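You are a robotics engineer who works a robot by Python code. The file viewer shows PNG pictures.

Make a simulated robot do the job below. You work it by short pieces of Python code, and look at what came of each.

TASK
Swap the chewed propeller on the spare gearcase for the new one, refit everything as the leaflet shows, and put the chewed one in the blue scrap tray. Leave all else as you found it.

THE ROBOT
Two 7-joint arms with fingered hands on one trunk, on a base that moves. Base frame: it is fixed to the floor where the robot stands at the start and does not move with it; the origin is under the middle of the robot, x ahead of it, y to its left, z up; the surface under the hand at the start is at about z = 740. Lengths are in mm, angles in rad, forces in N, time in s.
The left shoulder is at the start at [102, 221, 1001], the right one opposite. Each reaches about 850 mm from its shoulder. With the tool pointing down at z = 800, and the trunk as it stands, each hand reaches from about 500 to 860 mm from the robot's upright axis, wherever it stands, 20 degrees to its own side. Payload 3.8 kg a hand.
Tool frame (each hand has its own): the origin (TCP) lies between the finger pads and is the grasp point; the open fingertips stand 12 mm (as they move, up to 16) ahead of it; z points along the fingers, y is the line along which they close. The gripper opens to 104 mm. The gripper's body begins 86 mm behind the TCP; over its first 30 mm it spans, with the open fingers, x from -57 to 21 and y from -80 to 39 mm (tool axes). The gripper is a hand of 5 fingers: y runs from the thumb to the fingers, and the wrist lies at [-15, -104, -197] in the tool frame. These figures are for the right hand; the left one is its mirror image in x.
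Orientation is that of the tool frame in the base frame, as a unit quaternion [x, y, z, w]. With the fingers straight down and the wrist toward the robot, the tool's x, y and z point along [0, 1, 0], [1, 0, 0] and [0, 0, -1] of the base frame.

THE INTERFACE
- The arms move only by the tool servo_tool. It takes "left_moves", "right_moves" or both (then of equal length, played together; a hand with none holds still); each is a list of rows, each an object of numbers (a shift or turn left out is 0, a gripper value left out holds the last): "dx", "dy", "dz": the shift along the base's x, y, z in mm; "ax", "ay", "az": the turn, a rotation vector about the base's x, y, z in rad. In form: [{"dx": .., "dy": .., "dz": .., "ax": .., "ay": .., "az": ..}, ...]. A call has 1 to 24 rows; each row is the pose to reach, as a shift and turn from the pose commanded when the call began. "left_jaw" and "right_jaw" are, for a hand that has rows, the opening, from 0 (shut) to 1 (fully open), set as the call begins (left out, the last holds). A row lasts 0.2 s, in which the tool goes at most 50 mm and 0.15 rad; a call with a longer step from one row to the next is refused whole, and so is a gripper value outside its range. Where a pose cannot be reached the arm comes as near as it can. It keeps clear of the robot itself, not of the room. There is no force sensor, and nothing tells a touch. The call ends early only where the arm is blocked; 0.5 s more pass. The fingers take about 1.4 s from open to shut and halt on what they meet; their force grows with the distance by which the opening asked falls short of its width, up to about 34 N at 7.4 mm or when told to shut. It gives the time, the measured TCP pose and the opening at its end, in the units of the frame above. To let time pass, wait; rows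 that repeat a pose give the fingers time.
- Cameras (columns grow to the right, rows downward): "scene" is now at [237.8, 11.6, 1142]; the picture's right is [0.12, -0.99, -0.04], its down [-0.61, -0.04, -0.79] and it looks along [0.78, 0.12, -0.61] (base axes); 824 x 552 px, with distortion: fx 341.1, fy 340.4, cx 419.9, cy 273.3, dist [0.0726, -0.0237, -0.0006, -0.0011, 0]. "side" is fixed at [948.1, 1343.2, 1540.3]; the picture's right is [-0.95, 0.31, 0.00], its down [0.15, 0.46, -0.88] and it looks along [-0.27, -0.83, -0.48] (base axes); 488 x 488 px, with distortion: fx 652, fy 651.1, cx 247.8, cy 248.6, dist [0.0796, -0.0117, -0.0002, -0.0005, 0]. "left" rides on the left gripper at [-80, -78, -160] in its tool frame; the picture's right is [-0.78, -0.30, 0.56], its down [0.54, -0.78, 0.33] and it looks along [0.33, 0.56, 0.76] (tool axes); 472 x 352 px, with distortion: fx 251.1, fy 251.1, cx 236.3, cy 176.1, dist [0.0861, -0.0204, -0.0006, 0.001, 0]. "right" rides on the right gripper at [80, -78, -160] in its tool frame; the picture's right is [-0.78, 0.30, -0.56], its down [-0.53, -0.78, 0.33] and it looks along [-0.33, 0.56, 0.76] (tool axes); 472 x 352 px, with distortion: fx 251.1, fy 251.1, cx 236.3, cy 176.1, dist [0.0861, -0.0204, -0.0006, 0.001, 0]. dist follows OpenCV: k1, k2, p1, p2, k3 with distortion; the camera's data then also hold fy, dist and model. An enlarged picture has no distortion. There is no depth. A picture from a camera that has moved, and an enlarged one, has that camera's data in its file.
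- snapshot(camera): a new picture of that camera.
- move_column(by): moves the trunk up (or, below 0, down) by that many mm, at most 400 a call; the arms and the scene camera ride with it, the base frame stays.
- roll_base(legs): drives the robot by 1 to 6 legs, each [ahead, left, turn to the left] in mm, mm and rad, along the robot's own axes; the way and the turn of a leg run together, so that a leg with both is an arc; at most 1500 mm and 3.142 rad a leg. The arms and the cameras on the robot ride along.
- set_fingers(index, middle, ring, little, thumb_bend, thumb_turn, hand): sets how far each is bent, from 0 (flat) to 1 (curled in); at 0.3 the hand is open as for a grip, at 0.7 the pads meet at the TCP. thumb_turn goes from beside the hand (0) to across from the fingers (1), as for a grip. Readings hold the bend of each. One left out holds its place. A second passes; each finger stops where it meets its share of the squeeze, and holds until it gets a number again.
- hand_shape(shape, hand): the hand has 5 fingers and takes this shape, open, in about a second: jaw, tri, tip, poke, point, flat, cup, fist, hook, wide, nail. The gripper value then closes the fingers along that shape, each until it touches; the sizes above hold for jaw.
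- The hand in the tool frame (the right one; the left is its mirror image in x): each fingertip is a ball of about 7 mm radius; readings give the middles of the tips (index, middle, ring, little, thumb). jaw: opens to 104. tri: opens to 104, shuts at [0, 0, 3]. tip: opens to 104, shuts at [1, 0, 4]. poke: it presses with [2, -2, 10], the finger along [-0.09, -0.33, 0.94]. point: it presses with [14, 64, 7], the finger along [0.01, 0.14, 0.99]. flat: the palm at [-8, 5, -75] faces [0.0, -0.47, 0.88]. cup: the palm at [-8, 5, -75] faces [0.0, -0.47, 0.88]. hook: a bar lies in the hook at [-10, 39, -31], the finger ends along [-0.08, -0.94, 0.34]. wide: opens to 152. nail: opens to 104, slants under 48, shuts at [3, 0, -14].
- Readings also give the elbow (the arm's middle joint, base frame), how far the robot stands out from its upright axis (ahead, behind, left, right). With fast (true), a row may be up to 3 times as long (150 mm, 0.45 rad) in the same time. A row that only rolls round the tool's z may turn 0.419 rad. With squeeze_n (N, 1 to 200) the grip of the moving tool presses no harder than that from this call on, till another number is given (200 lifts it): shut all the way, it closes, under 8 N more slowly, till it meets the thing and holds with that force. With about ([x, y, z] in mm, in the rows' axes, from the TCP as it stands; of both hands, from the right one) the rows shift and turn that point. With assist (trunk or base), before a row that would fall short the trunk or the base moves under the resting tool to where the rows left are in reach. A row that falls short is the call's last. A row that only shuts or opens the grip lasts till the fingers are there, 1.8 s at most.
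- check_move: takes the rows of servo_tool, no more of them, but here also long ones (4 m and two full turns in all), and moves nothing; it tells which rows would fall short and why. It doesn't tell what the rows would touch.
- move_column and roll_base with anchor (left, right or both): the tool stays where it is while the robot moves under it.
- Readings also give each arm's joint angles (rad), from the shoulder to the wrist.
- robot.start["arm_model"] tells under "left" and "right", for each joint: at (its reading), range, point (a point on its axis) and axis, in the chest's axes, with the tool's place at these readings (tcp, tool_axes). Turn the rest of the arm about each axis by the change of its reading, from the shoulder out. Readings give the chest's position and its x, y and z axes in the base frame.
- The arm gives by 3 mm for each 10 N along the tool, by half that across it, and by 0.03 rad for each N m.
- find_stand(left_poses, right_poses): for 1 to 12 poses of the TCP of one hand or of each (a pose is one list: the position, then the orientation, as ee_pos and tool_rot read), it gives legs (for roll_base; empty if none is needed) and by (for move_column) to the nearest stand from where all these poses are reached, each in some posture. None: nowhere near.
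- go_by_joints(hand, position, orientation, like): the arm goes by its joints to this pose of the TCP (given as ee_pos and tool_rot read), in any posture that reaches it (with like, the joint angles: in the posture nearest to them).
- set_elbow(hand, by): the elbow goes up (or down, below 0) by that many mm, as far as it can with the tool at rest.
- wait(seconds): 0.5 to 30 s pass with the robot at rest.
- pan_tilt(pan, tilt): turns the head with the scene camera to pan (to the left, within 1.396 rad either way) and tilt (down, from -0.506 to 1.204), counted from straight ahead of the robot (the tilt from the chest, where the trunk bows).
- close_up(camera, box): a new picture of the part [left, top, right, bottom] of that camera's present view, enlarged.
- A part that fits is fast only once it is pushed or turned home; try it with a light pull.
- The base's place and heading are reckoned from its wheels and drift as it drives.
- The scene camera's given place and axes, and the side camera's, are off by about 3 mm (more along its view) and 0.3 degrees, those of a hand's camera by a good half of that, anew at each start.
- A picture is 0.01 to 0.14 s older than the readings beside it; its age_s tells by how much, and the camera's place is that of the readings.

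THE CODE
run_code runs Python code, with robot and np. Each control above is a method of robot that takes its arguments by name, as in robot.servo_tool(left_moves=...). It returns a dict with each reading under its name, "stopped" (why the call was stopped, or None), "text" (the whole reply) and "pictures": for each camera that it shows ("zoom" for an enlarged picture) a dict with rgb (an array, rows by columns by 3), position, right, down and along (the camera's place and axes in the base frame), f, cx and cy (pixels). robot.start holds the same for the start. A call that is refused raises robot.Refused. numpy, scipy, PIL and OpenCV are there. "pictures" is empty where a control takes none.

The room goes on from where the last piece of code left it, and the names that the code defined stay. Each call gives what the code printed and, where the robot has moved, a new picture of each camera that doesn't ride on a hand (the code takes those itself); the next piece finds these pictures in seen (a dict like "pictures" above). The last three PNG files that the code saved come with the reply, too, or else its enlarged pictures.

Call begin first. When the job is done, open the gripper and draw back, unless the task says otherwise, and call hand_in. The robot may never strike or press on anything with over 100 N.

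Request:
begin()

```text
The code runs in /workdir/runs/start0.
t: 0.0
left_ee_pos: [487.1, 170.5, 1154.5]
left_tool_rot: [0.707, 0.707, -0.001, -0.001]
left_grip_width: 103.6
left_shape: jaw
left_bend: [0.3, 0.3, 0.3, 0.3, 0.3, 0.97]
left_fingertips: [[-6.6, 57.9, 3.3], [11.3, 59.0, 3.4], [27.9, 59.9, -0.2], [43.4, 57.2, -19.7], [-0.3, -58.9, 1.6]]
left_joint angles: [2.372, 0.757, -1.023, 1.721, 1.499, -2.011, 0.913]
left_elbow: [297.9, 401.6, 1120.4]
right_ee_pos: [416.6, -241.9, 1109.9]
right_tool_rot: [0.707, 0.707, 0.0, 0.0]
right_grip_width: 103.6
right_shape: jaw
right_bend: [0.3, 0.3, 0.3, 0.3, 0.3, 0.97]
right_fingertips: [[5.8, 57.8, 2.7], [-11.1, 59.2, 4.0], [-28.7, 58.2, 0.3], [-43.5, 56.8, -18.1], [0.2, -59.0, 1.1]]
right_joint angles: [0.496, 2.1, 0.691, 2.053, 2.049, -1.482, 0.757]
right_elbow: [95.1, -464.7, 1165.3]
trunk travel left (down, up): [-100.0, 356.0]
robot x, y, heading: [-2.2, 0.5, 0.0]
stands out: [562.0, 316.0, 482.0, 543.0]
chest position: [63.5, 0.5, 1013.6]
chest axes: [[0.9459, 0.0, -0.3245], [0.0, 1.0, 0.0], [0.3245, 0.0, 0.9459]]
head pan, tilt: [0.126, 0.33]
at 0 s; pictures: scene, side
```

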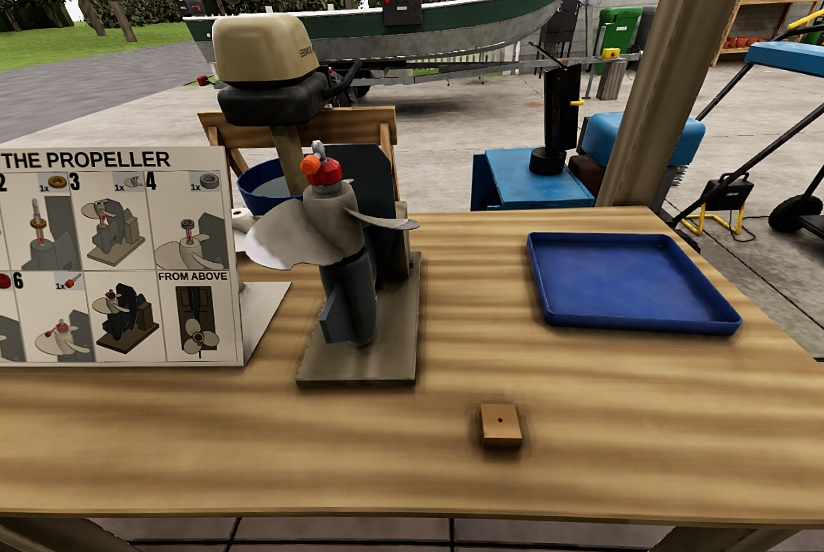

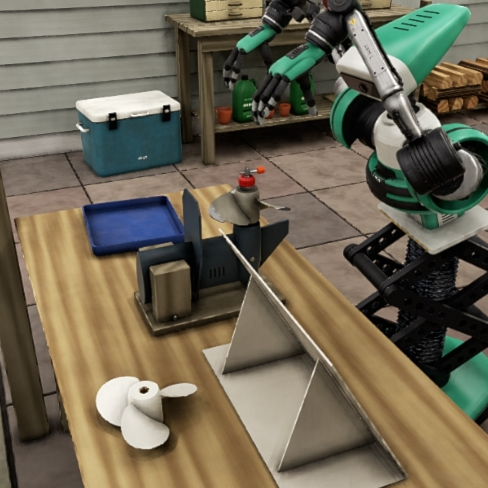

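```python
from PIL import Image
import cv2, os, json
def save(p, name):
    Image.fromarray(np.asarray(p['rgb']).astype(np.uint8)).save(name)
r=robot.close_up(camera='scene', box=[230,120,450,290]); save(r['pictures']['zoom'],'a.png'); print(r['text'])
r=robot.pan_tilt(pan=0.7, tilt=0.33)
print(r['text'])
print(r['pictures'].keys())
print(robot.start.keys())
print(robot.start['arm_model'])
```

```text
3.27 times; it has an f, cx and cy of its own
t: 1.4
left_ee_pos: [487.0, 170.5, 1154.5]
left_tool_rot: [0.707, 0.707, -0.001, -0.001]
left_grip_width: 103.6
left_shape: jaw
left_bend: [0.3, 0.3, 0.3, 0.3, 0.3, 0.97]
left_fingertips: [[-6.6, 57.9, 3.3], [11.3, 59.0, 3.4], [27.9, 59.9, -0.2], [43.4, 57.2, -19.7], [-0.3, -58.9, 1.6]]
left_joint angles: [2.372, 0.757, -1.023, 1.721, 1.499, -2.011, 0.913]
left_elbow: [297.9, 401.6, 1120.4]
right_ee_pos: [416.6, -242.0, 1109.9]
right_tool_rot: [0.707, 0.707, 0.0, 0.0]
right_grip_width: 103.6
right_shape: jaw
right_bend: [0.3, 0.3, 0.3, 0.3, 0.3, 0.97]
right_fingertips: [[5.8, 57.8, 2.7], [-11.1, 59.2, 4.0], [-28.7, 58.2, 0.3], [-43.5, 56.8, -18.1], [0.2, -59.0, 1.1]]
right_joint angles: [0.496, 2.1, 0.691, 2.053, 2.049, -1.482, 0.757]
right_elbow: [95.1, -464.7, 1165.3]
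trunk travel left (down, up): [-100.0, 356.0]
robot x, y, heading: [-2.2, 0.5, 0.0]
stands out: [562.0, 316.0, 482.0, 543.0]
chest position: [63.5, 0.5, 1013.6]
chest axes: [[0.9459, 0.0, -0.3245], [0.0, 1.0, 0.0], [0.3245, 0.0, 0.9459]]
head pan, tilt: [0.7, 0.33]
dict_keys([])
dict_keys(['stopped', 'text', 't', 'left_ee_pos', 'left_tool_rot', 'left_grip_width', 'left_shape', 'left_bend', 'left_fingertips', 'left_joint angles', 'left_elbow', 'right_ee_pos', 'right_tool_rot', 'right_grip_width', 'right_shape', 'right_bend', 'right_fingertips', 'right_joint angles', 'right_elbow', 'trunk travel left (down, up)', 'robot x, y, heading', 'stands out', 'chest position', 'chest axes', 'head pan, tilt', 'pictures', 'arm_model'])
{'left': {'at': [2.37103, 0.75765, -1.02294, 1.7202, 1.49976, -2.0101, 0.91228], 'range': [[-1.15192, 2.96706], [-0.40143, 2.56563], [-2.56563, 2.56563], [0.03491, 2.51327], [-2.86234, 2.86234], [-2.00713, 2.00713], [-3.00197, 3.00197]], 'point': [[39.6, 152.1, 0.2], [39.6, 221.1, 0.2], [84.0, 281.3, 45.9], [188.4, 403.4, 175.6], [199.0, 345.7, 267.5], [189.9, 186.1, 423.1], [235.4, 186.2, 392.2]], 'axis': [[0.0, -1.0, 0.0], [-0.7177, 0.0, 0.6963], [-0.5059, -0.6872, -0.5214], [0.8619, -0.3784, -0.3375], [0.0411, 0.7155, -0.6974], [-0.443, -0.6126, -0.6546], [-0.828, -0.0003, 0.5607]], 'slides': [False, False, False, False, False, False, False], 'tcp': [352.6, 171.2, 270.3], 'tool_axes': [[-0.0008, 1.0, -0.0006], [0.9461, 0.0009, 0.3239], [0.3239, -0.0003, -0.9461]]}, 'right': {'at': [0.4962, 2.09963, 0.69098, 2.05163, 2.04849, -1.48109, 0.75782], 'range': [[-1.15192, 2.96706], [-0.40143, 2.56563], [-2.56563, 2.56563], [0.03491, 2.51327], [-2.86234, 2.86234], [-2.00713, 2.00713], [-3.00197, 3.00197]], 'point': [[39.6, -152.1, 0.2], [39.6, -221.1, 0.2],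 [18.6, -296.7, 39.0], [-18.2, -463.7, 154.9], [31.5, -410.1, 235.8], [138.4, -257.5, 358.3], [184.0, -257.5, 327.5]], 'axis': [[0.0, -1.0, 0.0], [-0.8793, 0.0, -0.4763], [-0.2403, -0.8634, 0.4436], [-0.8773, 0.3888, 0.2815], [0.4795, 0.6844, 0.5492], [0.3848, -0.7265, 0.5694], [0.8285, -0.0001, -0.56]], 'slides': [False, False, False, False, False, False, False], 'tcp': [301.2, -242.5, 205.6], 'tool_axes': [[0.0002, 1.0, 0.0], [0.9458, -0.0002, 0.3247], [0.3247, 0.0, -0.9458]]}}
at 1 s; pictures: scene, side, a.png
```

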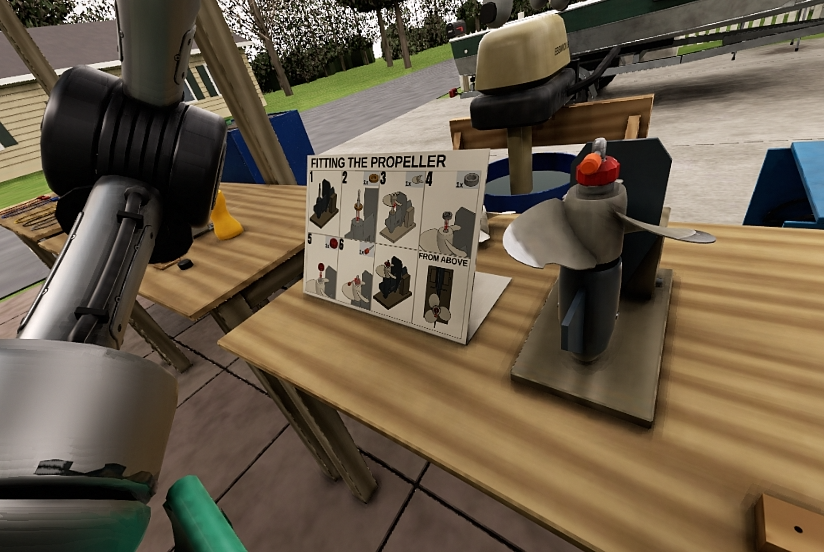

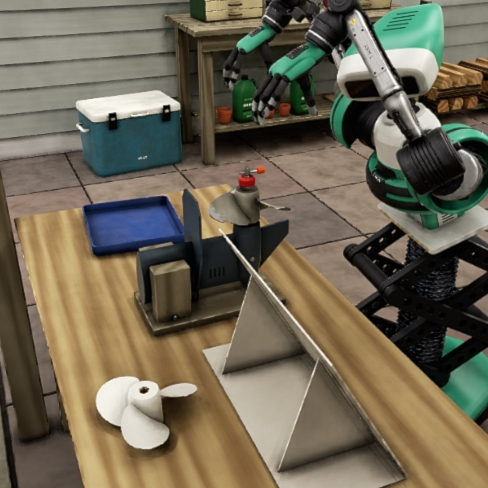

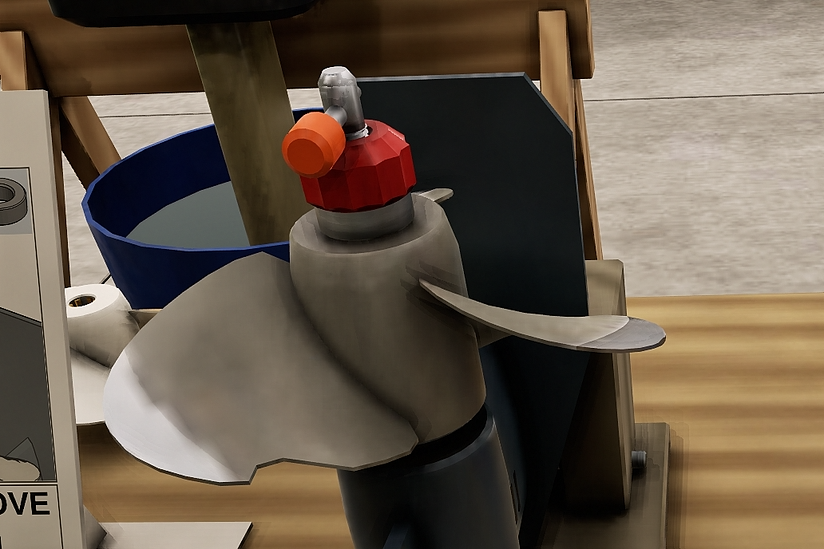

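```python
r=robot.close_up(camera='scene', box=[295,145,495,345]); save(r['pictures']['zoom'],'a.png'); print(r['text'])
r=robot.close_up(camera='scene', box=[295,165,405,245]); save(r['pictures']['zoom'],'b.png'); print(r['text'])
r=robot.close_up(camera='scene', box=[295,230,405,315]); save(r['pictures']['zoom'],'c.png'); print(r['text'])
print({k:v for k,v in r['pictures']['zoom'].items() if k!='rgb'})
print({k:v for k,v in seen['scene'].items() if k!='rgb'})
```

```text
2.76 times; it has an f, cx and cy of its own
6.90 times; it has an f, cx and cy of its own
6.46 times; it has an f, cx and cy of its own
{'position': array([ 217.8,   60. , 1148.9]), 'right': array([ 0.609 , -0.7651, -0.209 ]), 'down': array([-0.541 , -0.2081, -0.8148]), 'along': array([ 0.58  ,  0.6093, -0.5407]), 'f': 2203.6, 'cx': 859.2, 'cy': 279.7, 'age_s': 0.073}
{'position': array([ 217.8,   60. , 1148.9]), 'right': array([ 0.609 , -0.7651, -0.209 ]), 'down': array([-0.541 , -0.2081, -0.8148]), 'along': array([ 0.58  ,  0.6093, -0.5407]), 'f': 341.1, 'cx': 419.9, 'cy': 273.3, 'fy': 340.4, 'dist': array([ 0.0726, -0.0237, -0.0006, -0.0011,  0.    ]), 'model': 'radial', 'age_s': 0.073}
at 1 s; pictures: a.png, b.png, c.png
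```

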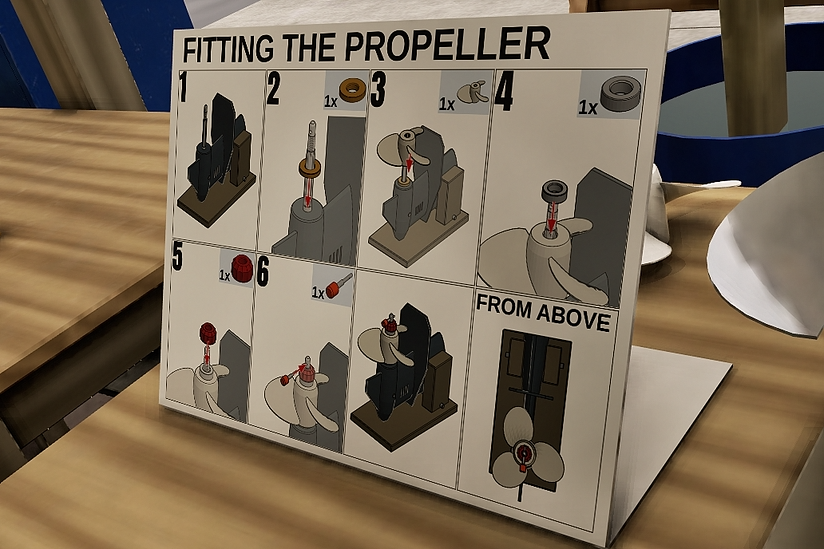

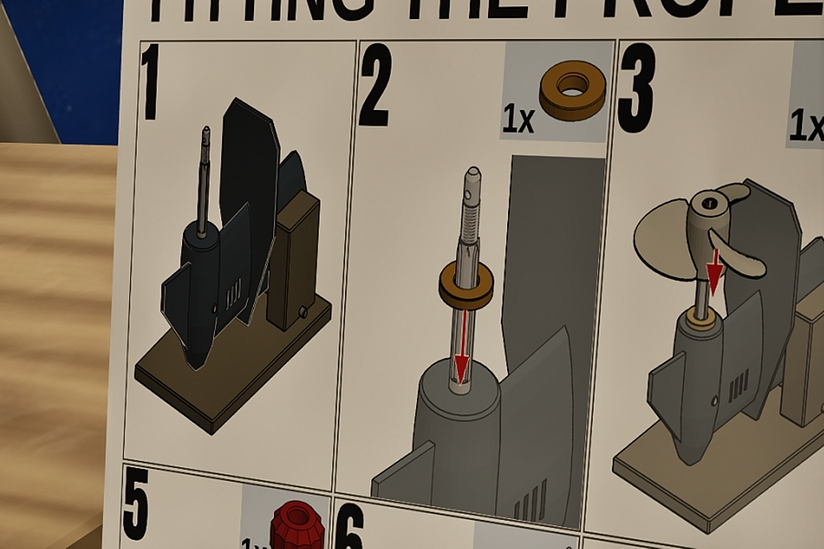

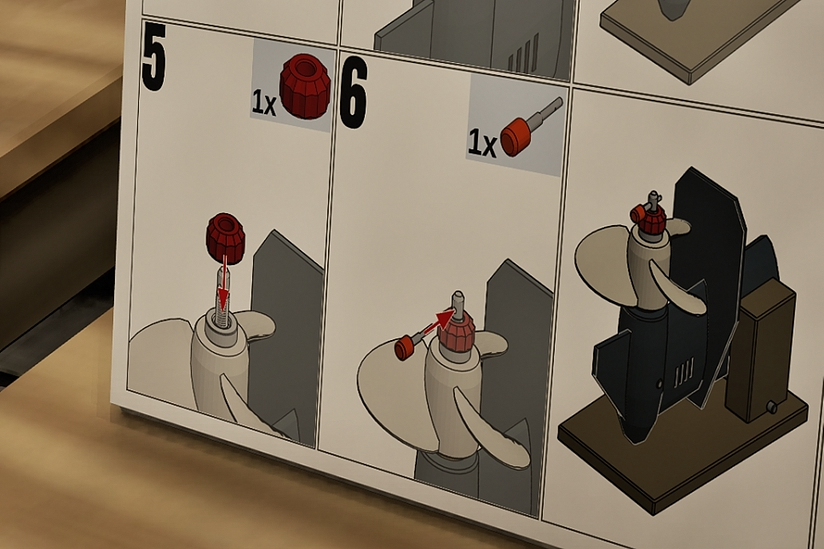

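```python
r=robot.close_up(camera='scene', box=[375,165,490,260]); save(r['pictures']['zoom'],'a.png'); print(r['text'])
r=robot.close_up(camera='scene', box=[370,245,490,340]); save(r['pictures']['zoom'],'b.png'); print(r['text'])
r=robot.close_up(camera='side', box=[200,150,300,250]); save(r['pictures']['zoom'],'c.png'); print(r['text'])
```

```text
5.82 times; it has an f, cx and cy of its own
5.78 times; it has an f, cx and cy of its own
4.88 times; it has an f, cx and cy of its own
at 1 s; pictures: a.png, b.png, c.png
```

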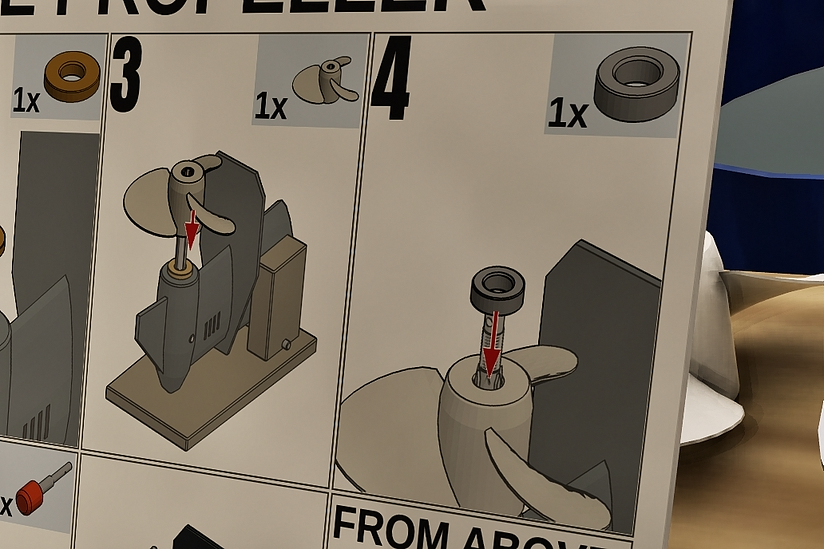

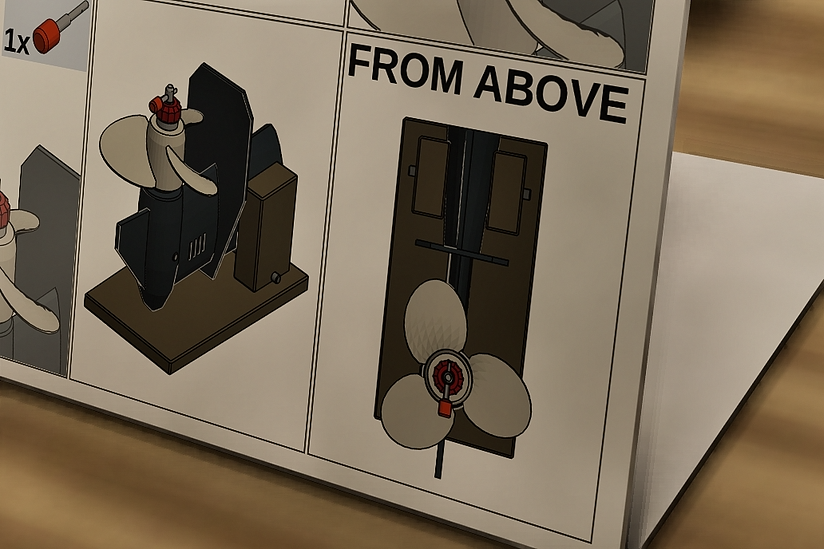

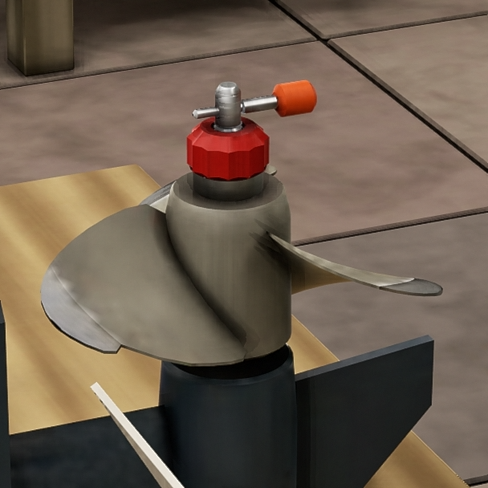

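```python
r=robot.close_up(camera='side', box=[85,345,205,465]); save(r['pictures']['zoom'],'a.png'); print(r['text'])
r=robot.snapshot(camera='left'); save(r['pictures']['left'],'b.png'); print({k:v for k,v in r['pictures']['left'].items() if k!='rgb'})
r=robot.snapshot(camera='right'); save(r['pictures']['right'],'c.png')
```

```text
4.09 times; it has an f, cx and cy of its own
{'position': array([ 409. ,   90.2, 1314. ]), 'right': array([-0.2958, -0.7763, -0.5566]), 'down': array([-0.7777,  0.5341, -0.3317]), 'along': array([ 0.5548,  0.3347, -0.7617]), 'f': 251.1, 'cx': 236.3, 'cy': 176.1, 'fy': 251.1, 'dist': array([ 0.0861, -0.0204, -0.0006,  0.001 ,  0.    ]), 'model': 'radial', 'age_s': 0.074}
at 1 s; pictures: a.png, b.png, c.png
```

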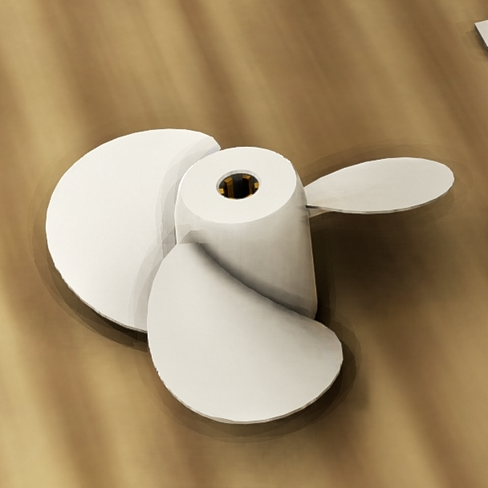

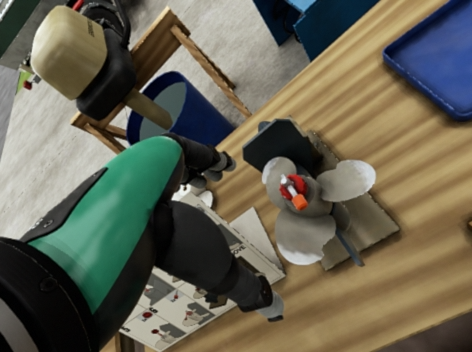

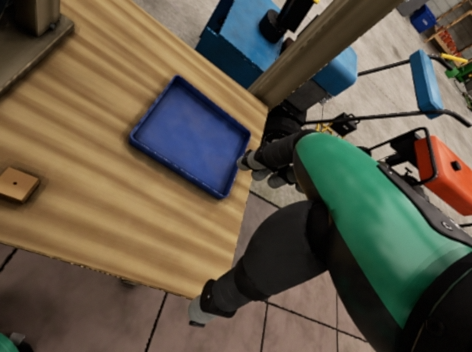

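```python
from scipy.spatial.transform import Rotation as Rot
from PIL import ImageDraw
np.set_printoptions(precision=2, suppress=True, linewidth=150)
def ray(p,u,v):
    fx=p['f']; fy=p.get('fy',fx)
    if 'dist' in p and p['dist'] is not None:
        K=np.array([[fx,0,p['cx']],[0,fy,p['cy']],[0,0,1.]])
        x,y=cv2.undistortPoints(np.array([[[u,v]]],float),K,np.array(p['dist'],float))[0,0]
    else:
        x=(u-p['cx'])/fx; y=(v-p['cy'])/fy
    d=np.array(p['along'])+x*np.array(p['right'])+y*np.array(p['down'])
    return np.array(p['position'],float), d/np.linalg.norm(d)
def proj(p,P):
    P=np.atleast_2d(np.array(P,float))-np.array(p['position'])
    X=np.stack([P@p['right'],P@p['down'],P@p['along']],1)
    fx=p['f']; fy=p.get('fy',fx)
    K=np.array([[fx,0,p['cx']],[0,fy,p['cy']],[0,0,1.]])
    d=np.array(p['dist'],float) if 'dist' in p and p['dist'] is not None else np.zeros(5)
    return cv2.projectPoints(X,np.zeros(3),np.zeros(3),K,d)[0][:,0]
def onz(p,u,v,z):
    o,d=ray(p,u,v); return o+d*(z-o[2])/d[2]
def tri(*obs):
    A=np.zeros((3,3)); b=np.zeros(3); rs=[]
    for p,u,v in obs:
        o,d=ray(p,u,v); M=np.eye(3)-np.outer(d,d); A+=M; b+=M@o; rs.append((o,M))
    X=np.linalg.solve(A,b)
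    return X,np.array([np.linalg.norm(M@(X-o)) for o,M in rs])
def snap(cam,name=None):
    p=robot.snapshot(camera=cam)['pictures'][cam]
    if name: save(p,name)
    return p
SZ={'scene':(824,552),'side':(488,488),'left':(472,352),'right':(472,352)}
def zoom(cam,box,name=None):
    p=robot.close_up(camera=cam,box=[int(round(b)) for b in box])['pictures']['zoom']
    if name: save(p,name)
    return p
def zoomat(cam,P,k=6,name=None):
    p=snap(cam); u,v=proj(p,P)[0]; W,H=SZ[cam]; w=W/k/2; h=H/k/2
    u=min(max(u,w),W-w); v=min(max(v,h),H-h)
    return zoom(cam,[u-w,v-h,u+w,v+h],name)
r=robot.pan_tilt(pan=0.3,tilt=0.33)
s0=robot.start['pictures']
X,e=tri((s0['scene'],318,143),(s0['side'],246,168)); print(X,e)
A=zoomat('scene',X-[0,0,25],6,'a.png'); B=zoomat('side',X-[0,0,25],8,'b.png'); C=zoomat('left',X-[0,0,25],6,'c.png')
```

```text
[ 561.98  154.14 1039.87] [2.7 2.7]
at 3 s; pictures: scene, side, a.png, b.png, c.png
```

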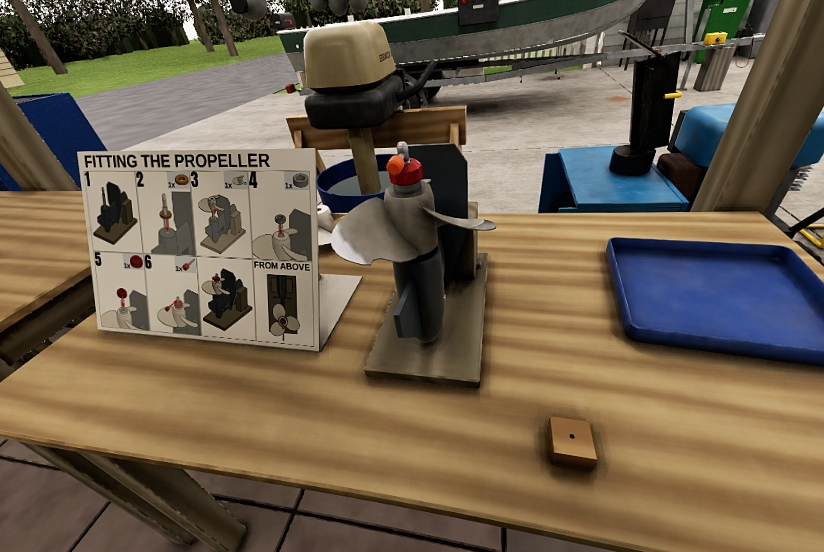

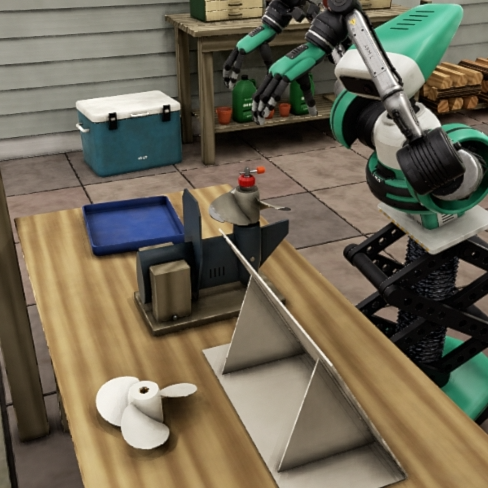

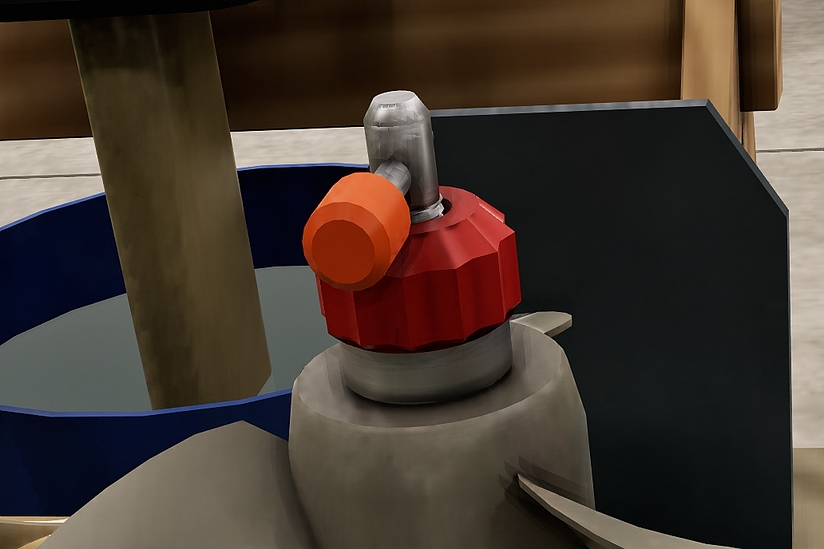

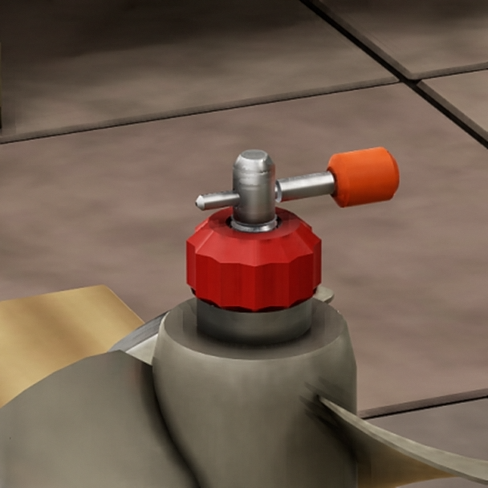

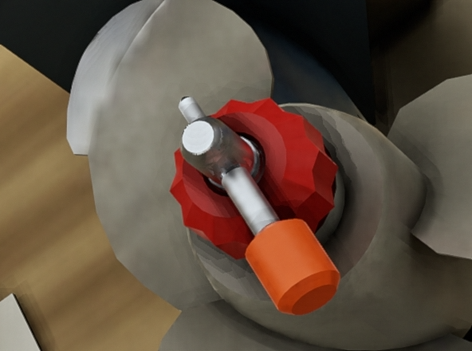

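```python
top,e=tri((A,394,97),(B,254,155),(C,198,137)); print('top',top,e)
print(tri((A,394,97),(B,254,155)),tri((A,394,97),(C,198,137)),tri((B,254,155),(C,198,137)))
pe,e=tri((A,342,252),(C,314,297)); print('pin head end',pe,e)
pt,e=tri((B,197,202),(C,184,100)); print('pin tip',pt,e)
def onx(p,u,v,x):
    o,d=ray(p,u,v); return o+d*(x-o[0])/d[0]
def ony(p,u,v,y):
    o,d=ray(p,u,v); return o+d*(y-o[1])/d[1]
for n,(u,v) in dict(tip=(197,202),sh_l=(234,198),sh_r=(275,191),head0=(333,182),head1=(397,172),headtop=(362,149),headbot=(368,204),nutl=(186,258),nutr=(323,258),spl=(196,320),spr=(313,320),hubl=(160,325),hubr=(348,325),hub2l=(153,380),hub2r=(357,380)).items():
    print(n,ony(B,u,v,top[1]))
sc=snap('scene'); sd=snap('side')
print('tray', tri((s0['scene'],529,234),(sd,191,241)), )
print('block',onz(s0['scene'],500,420,760))
for uv in [(529,234),(668,233),(742,322),(547,313)]: print(onz(s0['scene'],*uv,765))
for uv in [(84,206),(166,196),(93,248)]: print(onz(sd,*uv,765))
print('table', [onz(s0['scene'],*uv,740) for uv in [(0,512),(412,520),(823,524),(648,206),(420,214)]])
print('table side', [onz(sd,*uv,740) for uv in [(14,219),(224,183),(85,487),(487,418)]])
print('newprop',onz(sd,143.5,390,740+65))
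```

```text
top [ 560.31  153.31 1041.35] [3.06 3.41 1.19]
(array([ 560.71,  154.61, 1041.55]), array([3.13, 3.13])) (array([ 558.32,  151.49, 1045.14]), array([0.23, 0.23])) (array([ 560.14,  153.28, 1038.85]), array([1.7, 1.7]))
pin head end [ 521.19  148.43 1033.41] [0.62 0.62]
pin tip [ 575.75  154.63 1028.4 ] [1.5 1.5]
tip [ 573.91  153.31 1026.98]
sh_l [ 563.93  153.31 1026.8 ]
sh_r [ 552.82  153.31 1027.31]
head0 [ 537.02  153.31 1027.78]
head1 [ 519.47  153.31 1028.33]
headtop [ 529.16  153.31 1035.92]
headbot [ 527.35  153.31 1020.42]
nutl [ 576.99  153.31 1011.85]
nutr [ 539.62  153.31 1006.9 ]
spl [574.4  153.31 994.11]
spr [542.29 153.31 989.71]
hubl [584.19 153.31 994.04]
hubr [532.57 153.31 986.95]
hub2l [586.25 153.31 978.74]
hub2r [529.92 153.31 970.78]
tray (array([662.3 , -55.83, 832.11]), array([56.11, 56.11]))
block [458.01 -39.89 760.  ]
[ 867.96 -124.48  765.  ]
[ 881.66 -386.18  765.  ]
[ 639.68 -380.9   765.  ]
[ 635.41 -121.39  765.  ]
[ 864.12 -360.92  765.  ]
[ 635.11 -357.42  765.  ]
[ 868.87 -108.95  765.  ]
table [array([326.13, 471.51, 740.  ]), array([358.56,  50.03, 740.  ]), array([ 399.66, -329.48,  740.  ]), array([1048.13, -419.87,  740.  ]), array([993.45, 117.73, 740.  ])]
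table side [array([1049.78, -388.86,  740.  ]), array([ 434.3 , -452.43,  740.  ]), array([962.67, 600.76, 740.  ]), array([294.9 , 665.49, 740.  ])]
newprop [849.85 489.52 805.  ]
at 3 s; pictures: none, as the robot has not moved
```

```python
AM=robot.start['arm_model']
def fk_chest(hand,q):
    m=AM[hand]; R=np.eye(3); t=np.zeros(3); pts=[]
    for i in range(7):
        a=np.array(m['axis'][i]); a=a/np.linalg.norm(a); p=np.array(m['point'][i])
        pts.append(R@p+t)
        Ri=Rot.from_rotvec(a*(q[i]-m['at'][i])).as_matrix()
        t=R@(p-Ri@p)+t; R=R@Ri
    return R@np.array(m['tcp'])+t, R@np.array(m['tool_axes']).T, np.array(pts)
def fk(hand,q,st):
    Cc=np.array(st['chest axes']).T; c=np.array(st['chest position'])
    p,R,pts=fk_chest(hand,q); return Cc@p+c, Cc@R, pts@Cc.T+c
st=robot.move_column(by=150)
print(st['text'])
for h in ('left','right'):
    p,R,pts=fk(h,st[h+'_joint angles'],st); print(p,R,pts)
```

```text
t: 5.1
left_ee_pos: [486.2, 171.2, 1303.5]
left_tool_rot: [0.707, 0.707, -0.002, -0.001]
left_grip_width: 103.6
left_shape: jaw
left_bend: [0.3, 0.3, 0.3, 0.3, 0.3, 0.97]
left_fingertips: [[-6.6, 57.9, 3.3], [11.3, 59.0, 3.4], [27.9, 59.9, -0.2], [43.4, 57.2, -19.7], [-0.3, -58.9, 1.6]]
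left_joint angles: [1.953, 0.651, -0.892, 1.611, 1.264, -2.007, 0.791]
left_elbow: [274.5, 378.3, 1258.0]
right_ee_pos: [417.9, -242.7, 1260.2]
right_tool_rot: [0.707, 0.707, -0.002, -0.001]
right_grip_width: 103.6
right_shape: jaw
right_bend: [0.3, 0.3, 0.3, 0.3, 0.3, 0.97]
right_fingertips: [[5.8, 57.8, 2.7], [-11.1, 59.2, 4.0], [-28.7, 58.2, 0.3], [-43.5, 56.8, -18.1], [0.2, -59.0, 1.1]]
right_joint angles: [0.166, 2.224, 0.593, 1.97, 2.033, -1.286, 0.703]
right_elbow: [57.1, -444.6, 1365.8]
trunk travel left (down, up): [-250.0, 206.0]
robot x, y, heading: [-2.1, 0.5, 0.0]
stands out: [563.0, 316.0, 460.0, 523.0]
chest position: [4.2, 0.4, 1177.8]
chest axes: [[0.9935, 0.0, -0.1137], [0.0, 1.0, -0.0001], [0.1137, 0.0001, 0.9935]]
head pan, tilt: [0.302, 0.33]
[ 487.37  171.18 1302.93] [[-0.  1. -0.]
 [ 1.  0. -0.]
 [-0. -0. -1.]] [[  43.57  152.5  1173.48]
 [  43.57  221.5  1173.47]
 [ 110.84  274.58 1191.94]
 [ 276.08  380.12 1256.63]
 [ 326.04  329.84 1339.48]
 [ 383.45  186.45 1500.44]
 [ 416.37  186.46 1456.37]]
[ 417.61 -241.83 1259.29] [[-0.  1. -0.]
 [ 1.  0. -0.]
 [-0. -0. -1.]] [[  43.57 -151.7  1173.51]
 [  43.57 -220.7  1173.52]
 [  40.8  -290.24 1226.61]
 [  58.17 -442.53 1365.1 ]
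 [ 145.67 -395.01 1409.51]
 [ 313.79 -256.4  1456.91]
 [ 346.79 -256.49 1412.88]]
at 5 s; pictures: scene, side
```

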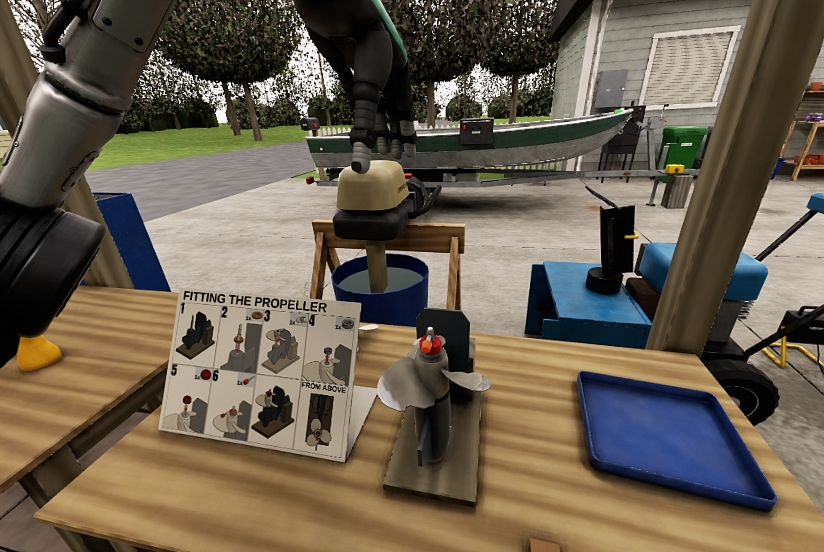

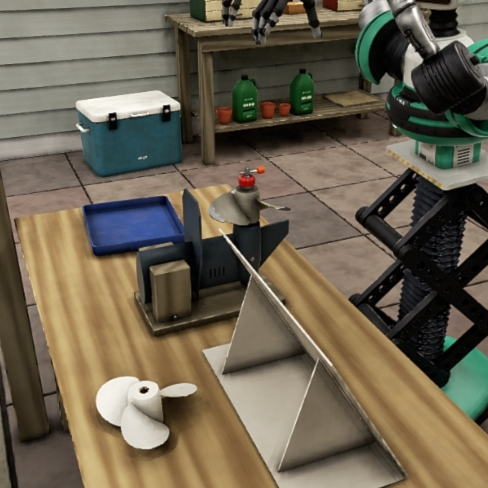

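```python
from scipy.optimize import least_squares
S={'st':st}
def upd(r):
    if 'left_ee_pos' in r: S['st']=r
    if r.get('stopped'): print('STOPPED:',r['stopped'])
    return r
def pose(h):
    r=S['st']; return np.array(r[h+'_ee_pos'],float), Rot.from_quat(r[h+'_tool_rot']).as_matrix()
def quat(R): return [float(x) for x in Rot.from_matrix(R).as_quat()]
def Rz(a): return Rot.from_euler('z',a,degrees=True).as_matrix()
def Ry(a): return Rot.from_euler('y',a,degrees=True).as_matrix()
def Rx(a): return Rot.from_euler('x',a,degrees=True).as_matrix()
RD=np.array([[0,1,0],[1,0,0],[0,0,-1.]]).T
def row(d,a=(0,0,0)): return dict(dx=float(d[0]),dy=float(d[1]),dz=float(d[2]),ax=float(a[0]),ay=float(a[1]),az=float(a[2]))
def show(h):
    r=S['st']; p,R=pose(h); print(h,'t',r['t'],'pos',p,'z',R[:,2].round(3).tolist(),'y',R[:,1].round(3).tolist(),'w',r[h+'_grip_width'],'q',r[h+'_joint angles'])
def rel(h,d=(0,0,0),a=(0,0,0),step=30,astep=0.1,hold=0,**kw):
    d=np.array(d,float); a=np.array(a,float)
    n=int(max(1,np.ceil(np.linalg.norm(d)/step),np.ceil(np.linalg.norm(a)/astep)))
    k=int(np.ceil(n/(24-hold))); m=int(np.ceil(n/k))
    for j in range(k):
        rows=[row(d/k*(i+1)/m,a/k*(i+1)/m) for i in range(m)]
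        if j==k-1: rows+= [rows[-1]]*hold
        r=upd(robot.servo_tool(**{h+'_moves':rows},**kw))
        if r.get('stopped'): break
    return r
def goto(h,p=None,R=None,**kw):
    p0,R0=pose(h)
    d=np.zeros(3) if p is None else np.array(p,float)-p0
    a=np.zeros(3) if R is None else Rot.from_matrix(R@R0.T).as_rotvec()
    return rel(h,d,a,**kw)
def jaw(h,v,n=1,**kw):
    return upd(robot.servo_tool(**{h+'_moves':[row((0,0,0))]*n,h+'_jaw':float(v)},**kw))
def ik(h,p,R,q0=None,st=None,wm=0.02):
    st=st or S['st']; rg=np.array(AM[h]['range']); mid=rg.mean(1); half=(rg[:,1]-rg[:,0])/2
    q0=np.clip(np.array(q0 if q0 is not None else st[h+'_joint angles'],float),rg[:,0]+1e-3,rg[:,1]-1e-3)
    def f(q):
        pp,RR,_=fk(h,q,st)
        return np.r_[(pp-p)/10,Rot.from_matrix(RR@R.T).as_rotvec()*20,wm*10*((q-mid)/half)**3]
    s=least_squares(f,q0,bounds=(rg[:,0],rg[:,1]))
    q=s.x; e=f(q)
    return q,np.linalg.norm(e[:3])*10,np.linalg.norm(e[3:6])/20,np.minimum(q-rg[:,0],rg[:,1]-q).min()
Rpin=Rz(7)@np.array([[0,0,-1],[0,1,0],[1,0,0.]]).T
print(Rpin, np.linalg.det(Rpin))
for x in (530,450):
    q,e1,e2,m=ik('right',np.array([x,148,1030.]),Rpin); print(q,e1,e2,m,fk('right',q,S['st'])[2][3])
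for h in ('left','right'):
    q=None
    for a in list(range(0,181,20)):
        q,e1,e2,m=ik(h,np.array([559,152,1010.]),Rz(a)@RD,q); print(h,a,q,round(e1,1),round(e2,2),round(m,2),fk(h,q,S['st'])[2][3])
    q=None
    for a in list(range(0,-181,-20)):
        q,e1,e2,m=ik(h,np.array([559,152,1010.]),Rz(a)@RD,q); print(h,a,q,round(e1,1),round(e2,2),round(m,2),fk(h,q,S['st'])[2][3])
```

```text
[[ 0.   -0.12  0.99]
 [ 0.    0.99  0.12]
 [-1.    0.    0.  ]] 0.9999999999999999
[-1.15  2.57  1.03  2.1  -0.49 -0.58  0.71] 67.1012674544574 0.208826198899602 2.220446049250313e-16 [ 294.88 -358.44 1236.73]
[-1.15  2.57  1.02  2.3  -0.41 -0.75  0.6 ] 56.91210109146874 0.22146077680952736 2.220446049250313e-16 [ 294.87 -358.54 1236.52]
left 0 [ 1.67  0.87 -1.46  1.87  1.04 -1.33  1.04] 0.0 0.0 0.64 [ 254.06  426.03 1173.47]
left 20 [ 1.82  0.77 -1.64  1.84  1.03 -1.48  1.45] 0.0 0.0 0.53 [ 271.87  403.52 1203.26]
left 40 [ 1.97  0.63 -1.81  1.74  1.15 -1.6   1.8 ] 0.0 0.0 0.4 [ 288.63  369.98 1237.01]
left 60 [ 2.06  0.47 -1.96  1.59  1.35 -1.69  2.09] 0.0 0.0 0.32 [ 300.99  329.94 1263.55]
left 80 [ 2.1   0.33 -2.06  1.4   1.56 -1.77  2.33] 0.0 0.0 0.24 [ 310.06  290.78 1275.07]
left 100 [ 2.08  0.21 -2.12  1.18  1.75 -1.86  2.53] 0.0 0.0 0.14 [ 318.05  257.88 1270.83]
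left 120 [ 2.02  0.12 -2.14  0.93  1.91 -1.97  2.72] 0.0 0.0 0.03 [ 325.56  232.54 1254.1 ]
left 140 [ 2.01 -0.01 -2.41  0.67  2.28 -2.01  2.87] 0.1 0.0 0.0 [ 326.88  197.85 1246.36]
left 160 [ 1.99 -0.02 -2.57  0.55  2.56 -2.01  3.  ] 6.9 0.11 0.0 [ 329.02  198.2  1237.6 ]
left 180 [ 1.93  0.03 -2.57  0.42  2.66 -2.01  3.  ] 27.2 0.36 0.0 [ 333.38  214.06 1219.19]
left 0 [ 1.67  0.87 -1.46  1.87  1.04 -1.33  1.04] 0.0 0.0 0.64 [ 254.06  426.03 1173.47]
left -20 [ 1.54  0.92 -1.31  1.84  1.18 -1.19  0.59] 0.0 0.0 0.68 [ 241.86  436.92 1153.1 ]
left -40 [ 1.47  0.92 -1.2   1.74  1.41 -1.14  0.09] 0.0 0.0 0.78 [ 240.51  436.6  1140.54]
left -60 [ 1.43  0.86 -1.14  1.58  1.65 -1.21 -0.39] 0.0 0.0 0.8 [ 251.    425.2  1133.24]
left -80 [ 1.47  0.77 -1.15  1.39  1.84 -1.36 -0.82] 0.0 0.0 0.65 [ 269.78  404.84 1136.68]
left -100 [ 1.56  0.65 -1.25  1.17  1.99 -1.54 -1.21] 0.0 0.0 0.47 [ 292.01  376.22 1151.6 ]
left -120 [ 1.65  0.5  -1.38  0.92  2.1  -1.74 -1.59] 0.0 0.0 0.27 [ 313.33  337.09 1170.92]
left -140 [ 1.72  0.32 -1.52  0.65  2.13 -1.94 -1.98] 0.0 0.0 0.06 [ 329.58  286.16 1185.85]
left -160 [ 1.91  0.07 -2.43  0.43  2.79 -2.01 -2.52] 1.4 0.01 0.0 [ 333.74  222.81 1217.5 ]
left -180 [ 1.98  0.01 -2.57  0.52  2.75 -2.01 -2.85] 5.2 0.04 0.0 [ 330.55  209.45 1233.76]
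right 0 [-1.15  2.57  1.3   1.93  1.02 -0.85  1.59] 109.0 0.43 0.0 [ 294.31 -355.82 1244.18]
right 20 [-1.15  2.57  1.28  1.9   1.06 -0.7   1.28] 99.5 0.35 0.0 [ 294.39 -355.95 1243.65]
right 40 [-1.15  2.57  1.27  1.85  1.22 -0.55  0.87] 93.5 0.3 0.0 [ 294.46 -356.06 1243.19]
right 60 [-1.15  2.57  1.25  1.8   1.54 -0.45  0.31] 92.3 0.3 0.0 [ 294.5  -356.16 1242.84]
right 80 [-1.15  2.57  1.25  1.75  1.97 -0.44 -0.35] 96.3 0.33 0.0 [ 294.53 -356.22 1242.63]
right 100 [-1.15  2.57  1.24  1.71  2.29 -0.53 -0.91] 104.5 0.39 0.0 [ 294.53 -356.22 1242.6 ]
right 120 [-1.15  2.57  1.25  1.68  2.44 -0.65 -1.32] 115.4 0.48 0.0 [ 294.51 -356.17 1242.8 ]
right 140 [-1.15  2.57  1.27  1.67  2.48 -0.79 -1.63] 127.6 0.57 0.0 [ 294.45 -356.06 1243.22]
right 160 [-1.15  2.57  1.29  1.66  2.44 -0.93 -1.91] 139.8 0.66 0.0 [ 294.36 -355.9  1243.83]
right 180 [-1.15  2.57  1.31  1.68  2.34 -1.05 -2.18] 150.7 0.74 0.0 [ 294.25 -355.73 1244.58]
right 0 [-1.15  2.57  1.3   1.93  1.02 -0.85  1.59] 109.0 0.43 0.0 [ 294.31 -355.82 1244.18]
right -20 [-1.15  2.57  1.32  1.95  1.06 -1.    1.86] 120.7 0.51 0.0 [ 294.22 -355.69 1244.76]
right -40 [-1.15  2.57  1.34  1.95  1.14 -1.12  2.11] 133.0 0.61 0.0 [ 294.11 -355.56 1245.37]
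right -60 [-1.15  2.57  1.36  1.93  1.27 -1.21  2.37] 144.8 0.7 0.0 [ 294.01 -355.45 1245.93]
right -80 [-1.15  2.57  1.38  1.9   1.43 -1.28  2.65] 154.8 0.77 0.0 [ 293.92 -355.38 1246.37]
right -100 [-1.15  2.57  1.38  1.85  1.62 -1.3   2.93] 162.0 0.82 0.0 [ 293.88 -355.34 1246.58]
right -120 [-1.15  2.57  1.36  1.74  1.87 -1.29  3.  ] 164.9 0.87 0.0 [ 294.   -355.45 1245.96]
right -140 [-1.15  2.57  1.28  1.61  2.17 -1.23  3.  ] 161.4 0.97 0.0 [ 294.38 -355.92 1243.75]
right -160 [-1.15  2.57  1.15  1.54  2.53 -1.09  3.  ] 149.8 1.08 0.0 [ 294.79 -357.1  1239.9 ]
right -180 [-1.14  2.57  1.01  1.58  2.86 -0.88  3.  ] 134.5 1.16 0.0 [ 294.11 -358.73 1239.08]
at 5 s; pictures: none, as the robot has not moved
```

```python
rng=np.random.default_rng(0)
def iks(h,p,R,st=None,n=20):
    rg=np.array(AM[h]['range']); out=[]
    for i in range(n):
        q,e1,e2,m=ik(h,np.array(p,float),R,rng.uniform(rg[:,0],rg[:,1]),st)
        if e1<1 and e2<0.01 and not any(np.abs(q-o[0]).max()<0.2 for o in out): out.append((q,m,fk(h,q,st or S['st'])[2][3]))
    return sorted(out,key=lambda o:-o[1])
for x in (530,450):
    print(x)
    for o in iks('right',[x,148,1030.],Rpin): print(o)
print(robot.find_stand(right_poses=[[530,148,1030]+quat(Rpin),[450,138,1030]+quat(Rpin)])['text'])
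```

```text
530
(array([ 0.89,  0.32, -1.2 ,  1.91, -0.32, -0.62, -0.46]), np.float64(0.6064994704989197), array([ 251.6 , -287.52,  977.59]))
(array([ 1.77,  0.28, -2.03,  1.91,  2.72,  0.93, -2.59]), np.float64(0.1426410957908204), array([ 331.32, -277.17, 1185.19]))
(array([ 0.19, -0.27, -0.58,  1.91, -2.86,  0.6 ,  1.15]), np.float64(4.440892098500626e-16), array([  90.08, -125.81,  899.73]))
450
(array([ 0.7 ,  0.32, -1.21,  2.13, -0.42, -0.77, -0.57]), np.float64(0.38056724356020766), array([ 211.16, -287.38,  942.01]))
(array([ 0.53,  0.25, -1.08,  2.13,  2.78,  0.71,  2.35]), np.float64(0.08134838733818084), array([ 174.01, -267.44,  914.81]))
legs: []
by: 0.0
at 5 s; pictures: scene, side
```

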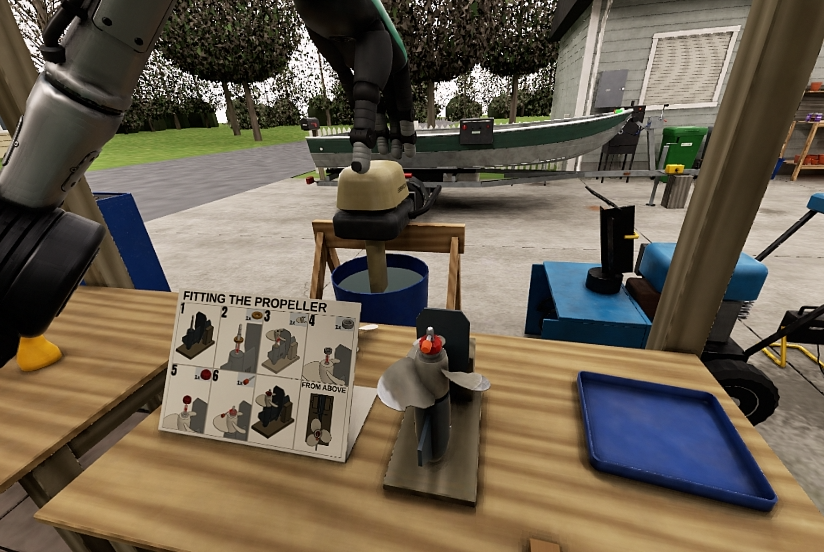

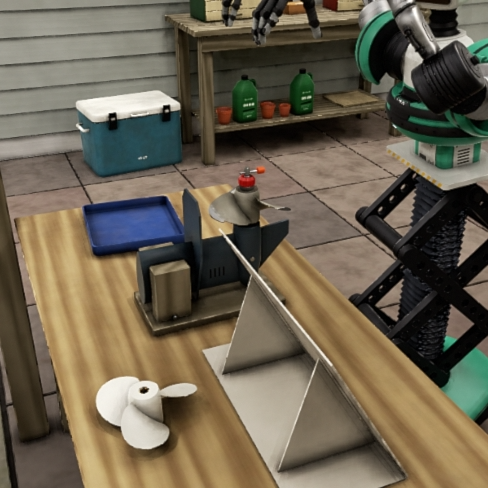

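```python
upd(robot.pan_tilt(pan=0.3,tilt=0.65))
L1=snap('left','a.png')
rel('left',(110,60,-60)); show('left')
L2=snap('left','b.png')
L2z=zoomat('left',[559,152,1000],3,'c.png')
```

```text
left t 8.6 pos [ 594.9  229.8 1245.9] z [-0.001, -0.001, -1.0] y [1.0, -0.0, -0.001] w 103.6 q [1.904, 0.698, -1.07, 1.339, 1.208, -1.698, 0.538]
at 9 s; pictures: scene, side, a.png, b.png, c.png
```

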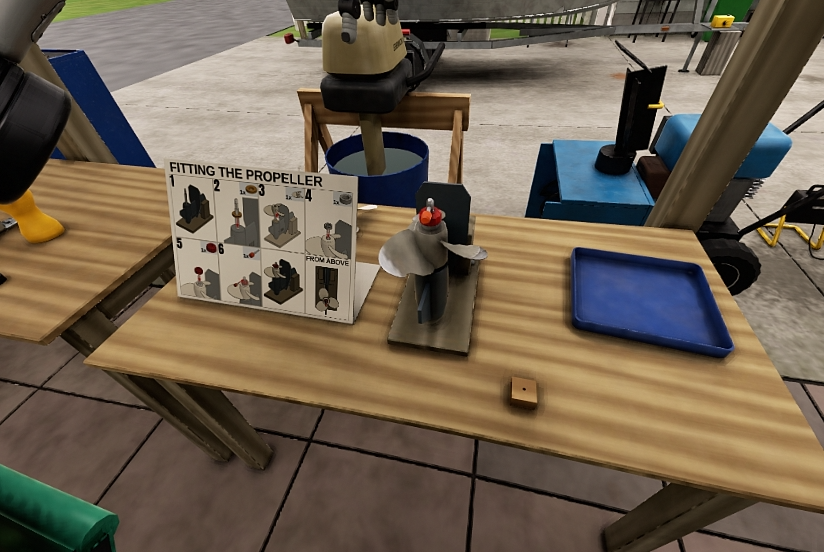

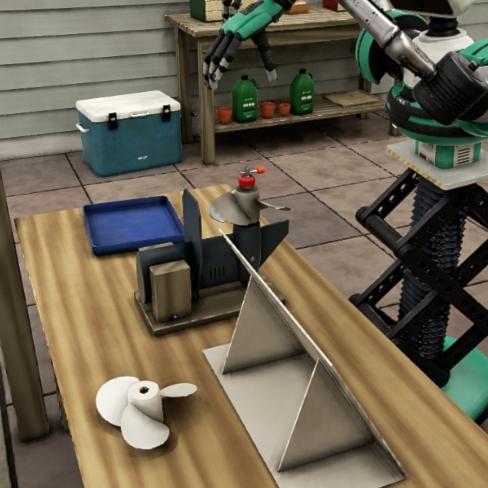

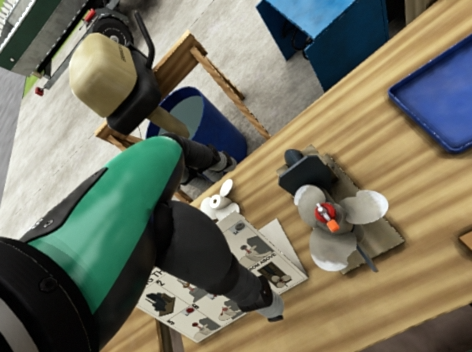

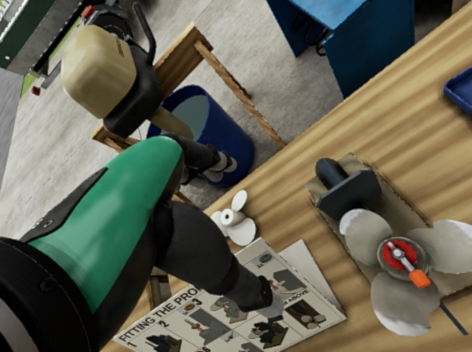

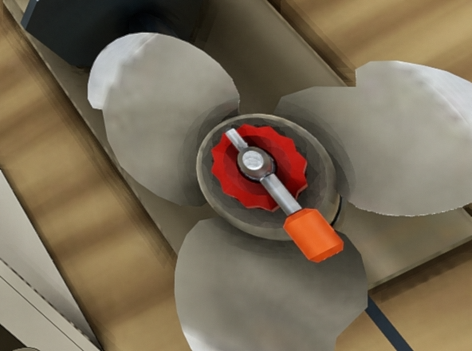

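```python
def plane(p,c,e1,e2,half=50,n=700,grid=10,name=None,marks=()):
    # rectified picture: right = e1, up = e2, centred at c
    c=np.array(c,float); e1=np.array(e1,float); e2=np.array(e2,float)
    s=(np.arange(n)-(n-1)/2)*2*half/n
    U,V=np.meshgrid(s,-s)
    P=c+U[...,None]*e1+V[...,None]*e2
    Q=P-np.array(p['position'])
    x=Q@p['right']/(Q@p['along']); y=Q@p['down']/(Q@p['along'])
    if 'dist' in p and p['dist'] is not None:
        k1,k2,p1,p2,k3=p['dist']; r2=x*x+y*y; f=1+k1*r2+k2*r2*r2
        x,y=x*f+2*p1*x*y+p2*(r2+2*x*x), y*f+p1*(r2+2*y*y)+2*p2*x*y
    im=cv2.remap(np.asarray(p['rgb']).astype(np.uint8),(x*p['f']+p['cx']).astype(np.float32),(y*p.get('fy',p['f'])+p['cy']).astype(np.float32),cv2.INTER_CUBIC)
    I=Image.fromarray(im); d=ImageDraw.Draw(I,'RGBA')
    if grid:
        for g in np.arange(-(half//grid)*grid,half+1,grid):
            t=(n-1)/2+g*n/2/half; col=(0,255,255,150) if g==0 else (0,255,0,60)
            d.line([(t,0),(t,n)],fill=col); d.line([(0,t),(n,t)],fill=col)
            d.text((t+2,2),'%g'%g,fill=(255,255,0,255)); d.text((2,t+1),'%g'%(-g),fill=(255,255,0,255))
    for m in marks:
        u=(n-1)/2+m[0]*n/2/half; v=(n-1)/2-m[1]*n/2/half; rr=m[2]*n/2/half
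        d.ellipse([u-rr,v-rr,u+rr,v+rr],outline=(255,0,255,255))
    if name: I.save(name)
    return I
def topv(p,c,half=50,**kw): return plane(p,c,(0,-1,0),(1,0,0),half,**kw)   # up=+x, right=-y
def sidev(p,c,half=50,**kw):
    d=np.array(c,float)-p['position']; d[2]=0; d/=np.linalg.norm(d); e1=np.array([d[1],-d[0],0])
    print('sidev right =',e1.round(3).tolist())
    return plane(p,c,e1,(0,0,1),half,**kw)
goto('left',(600,230,1150)); show('left')
L3=zoomat('left',[553,152,1030],5,'a.png'); L3w=snap('left')
topv(L3w,[559,152,965],120,grid=20,name='b.png')
A2=zoomat('scene',[559,152,1015],6,'c.png')
```

```text
left t 10.0 pos [ 599.6  231.2 1150.3] z [-0.001, -0.001, -1.0] y [1.0, -0.0, -0.001] w 103.6 q [1.707, 0.827, -1.11, 1.55, 1.168, -1.541, 0.634]
at 10 s; pictures: scene, side, a.png, b.png, c.png
```

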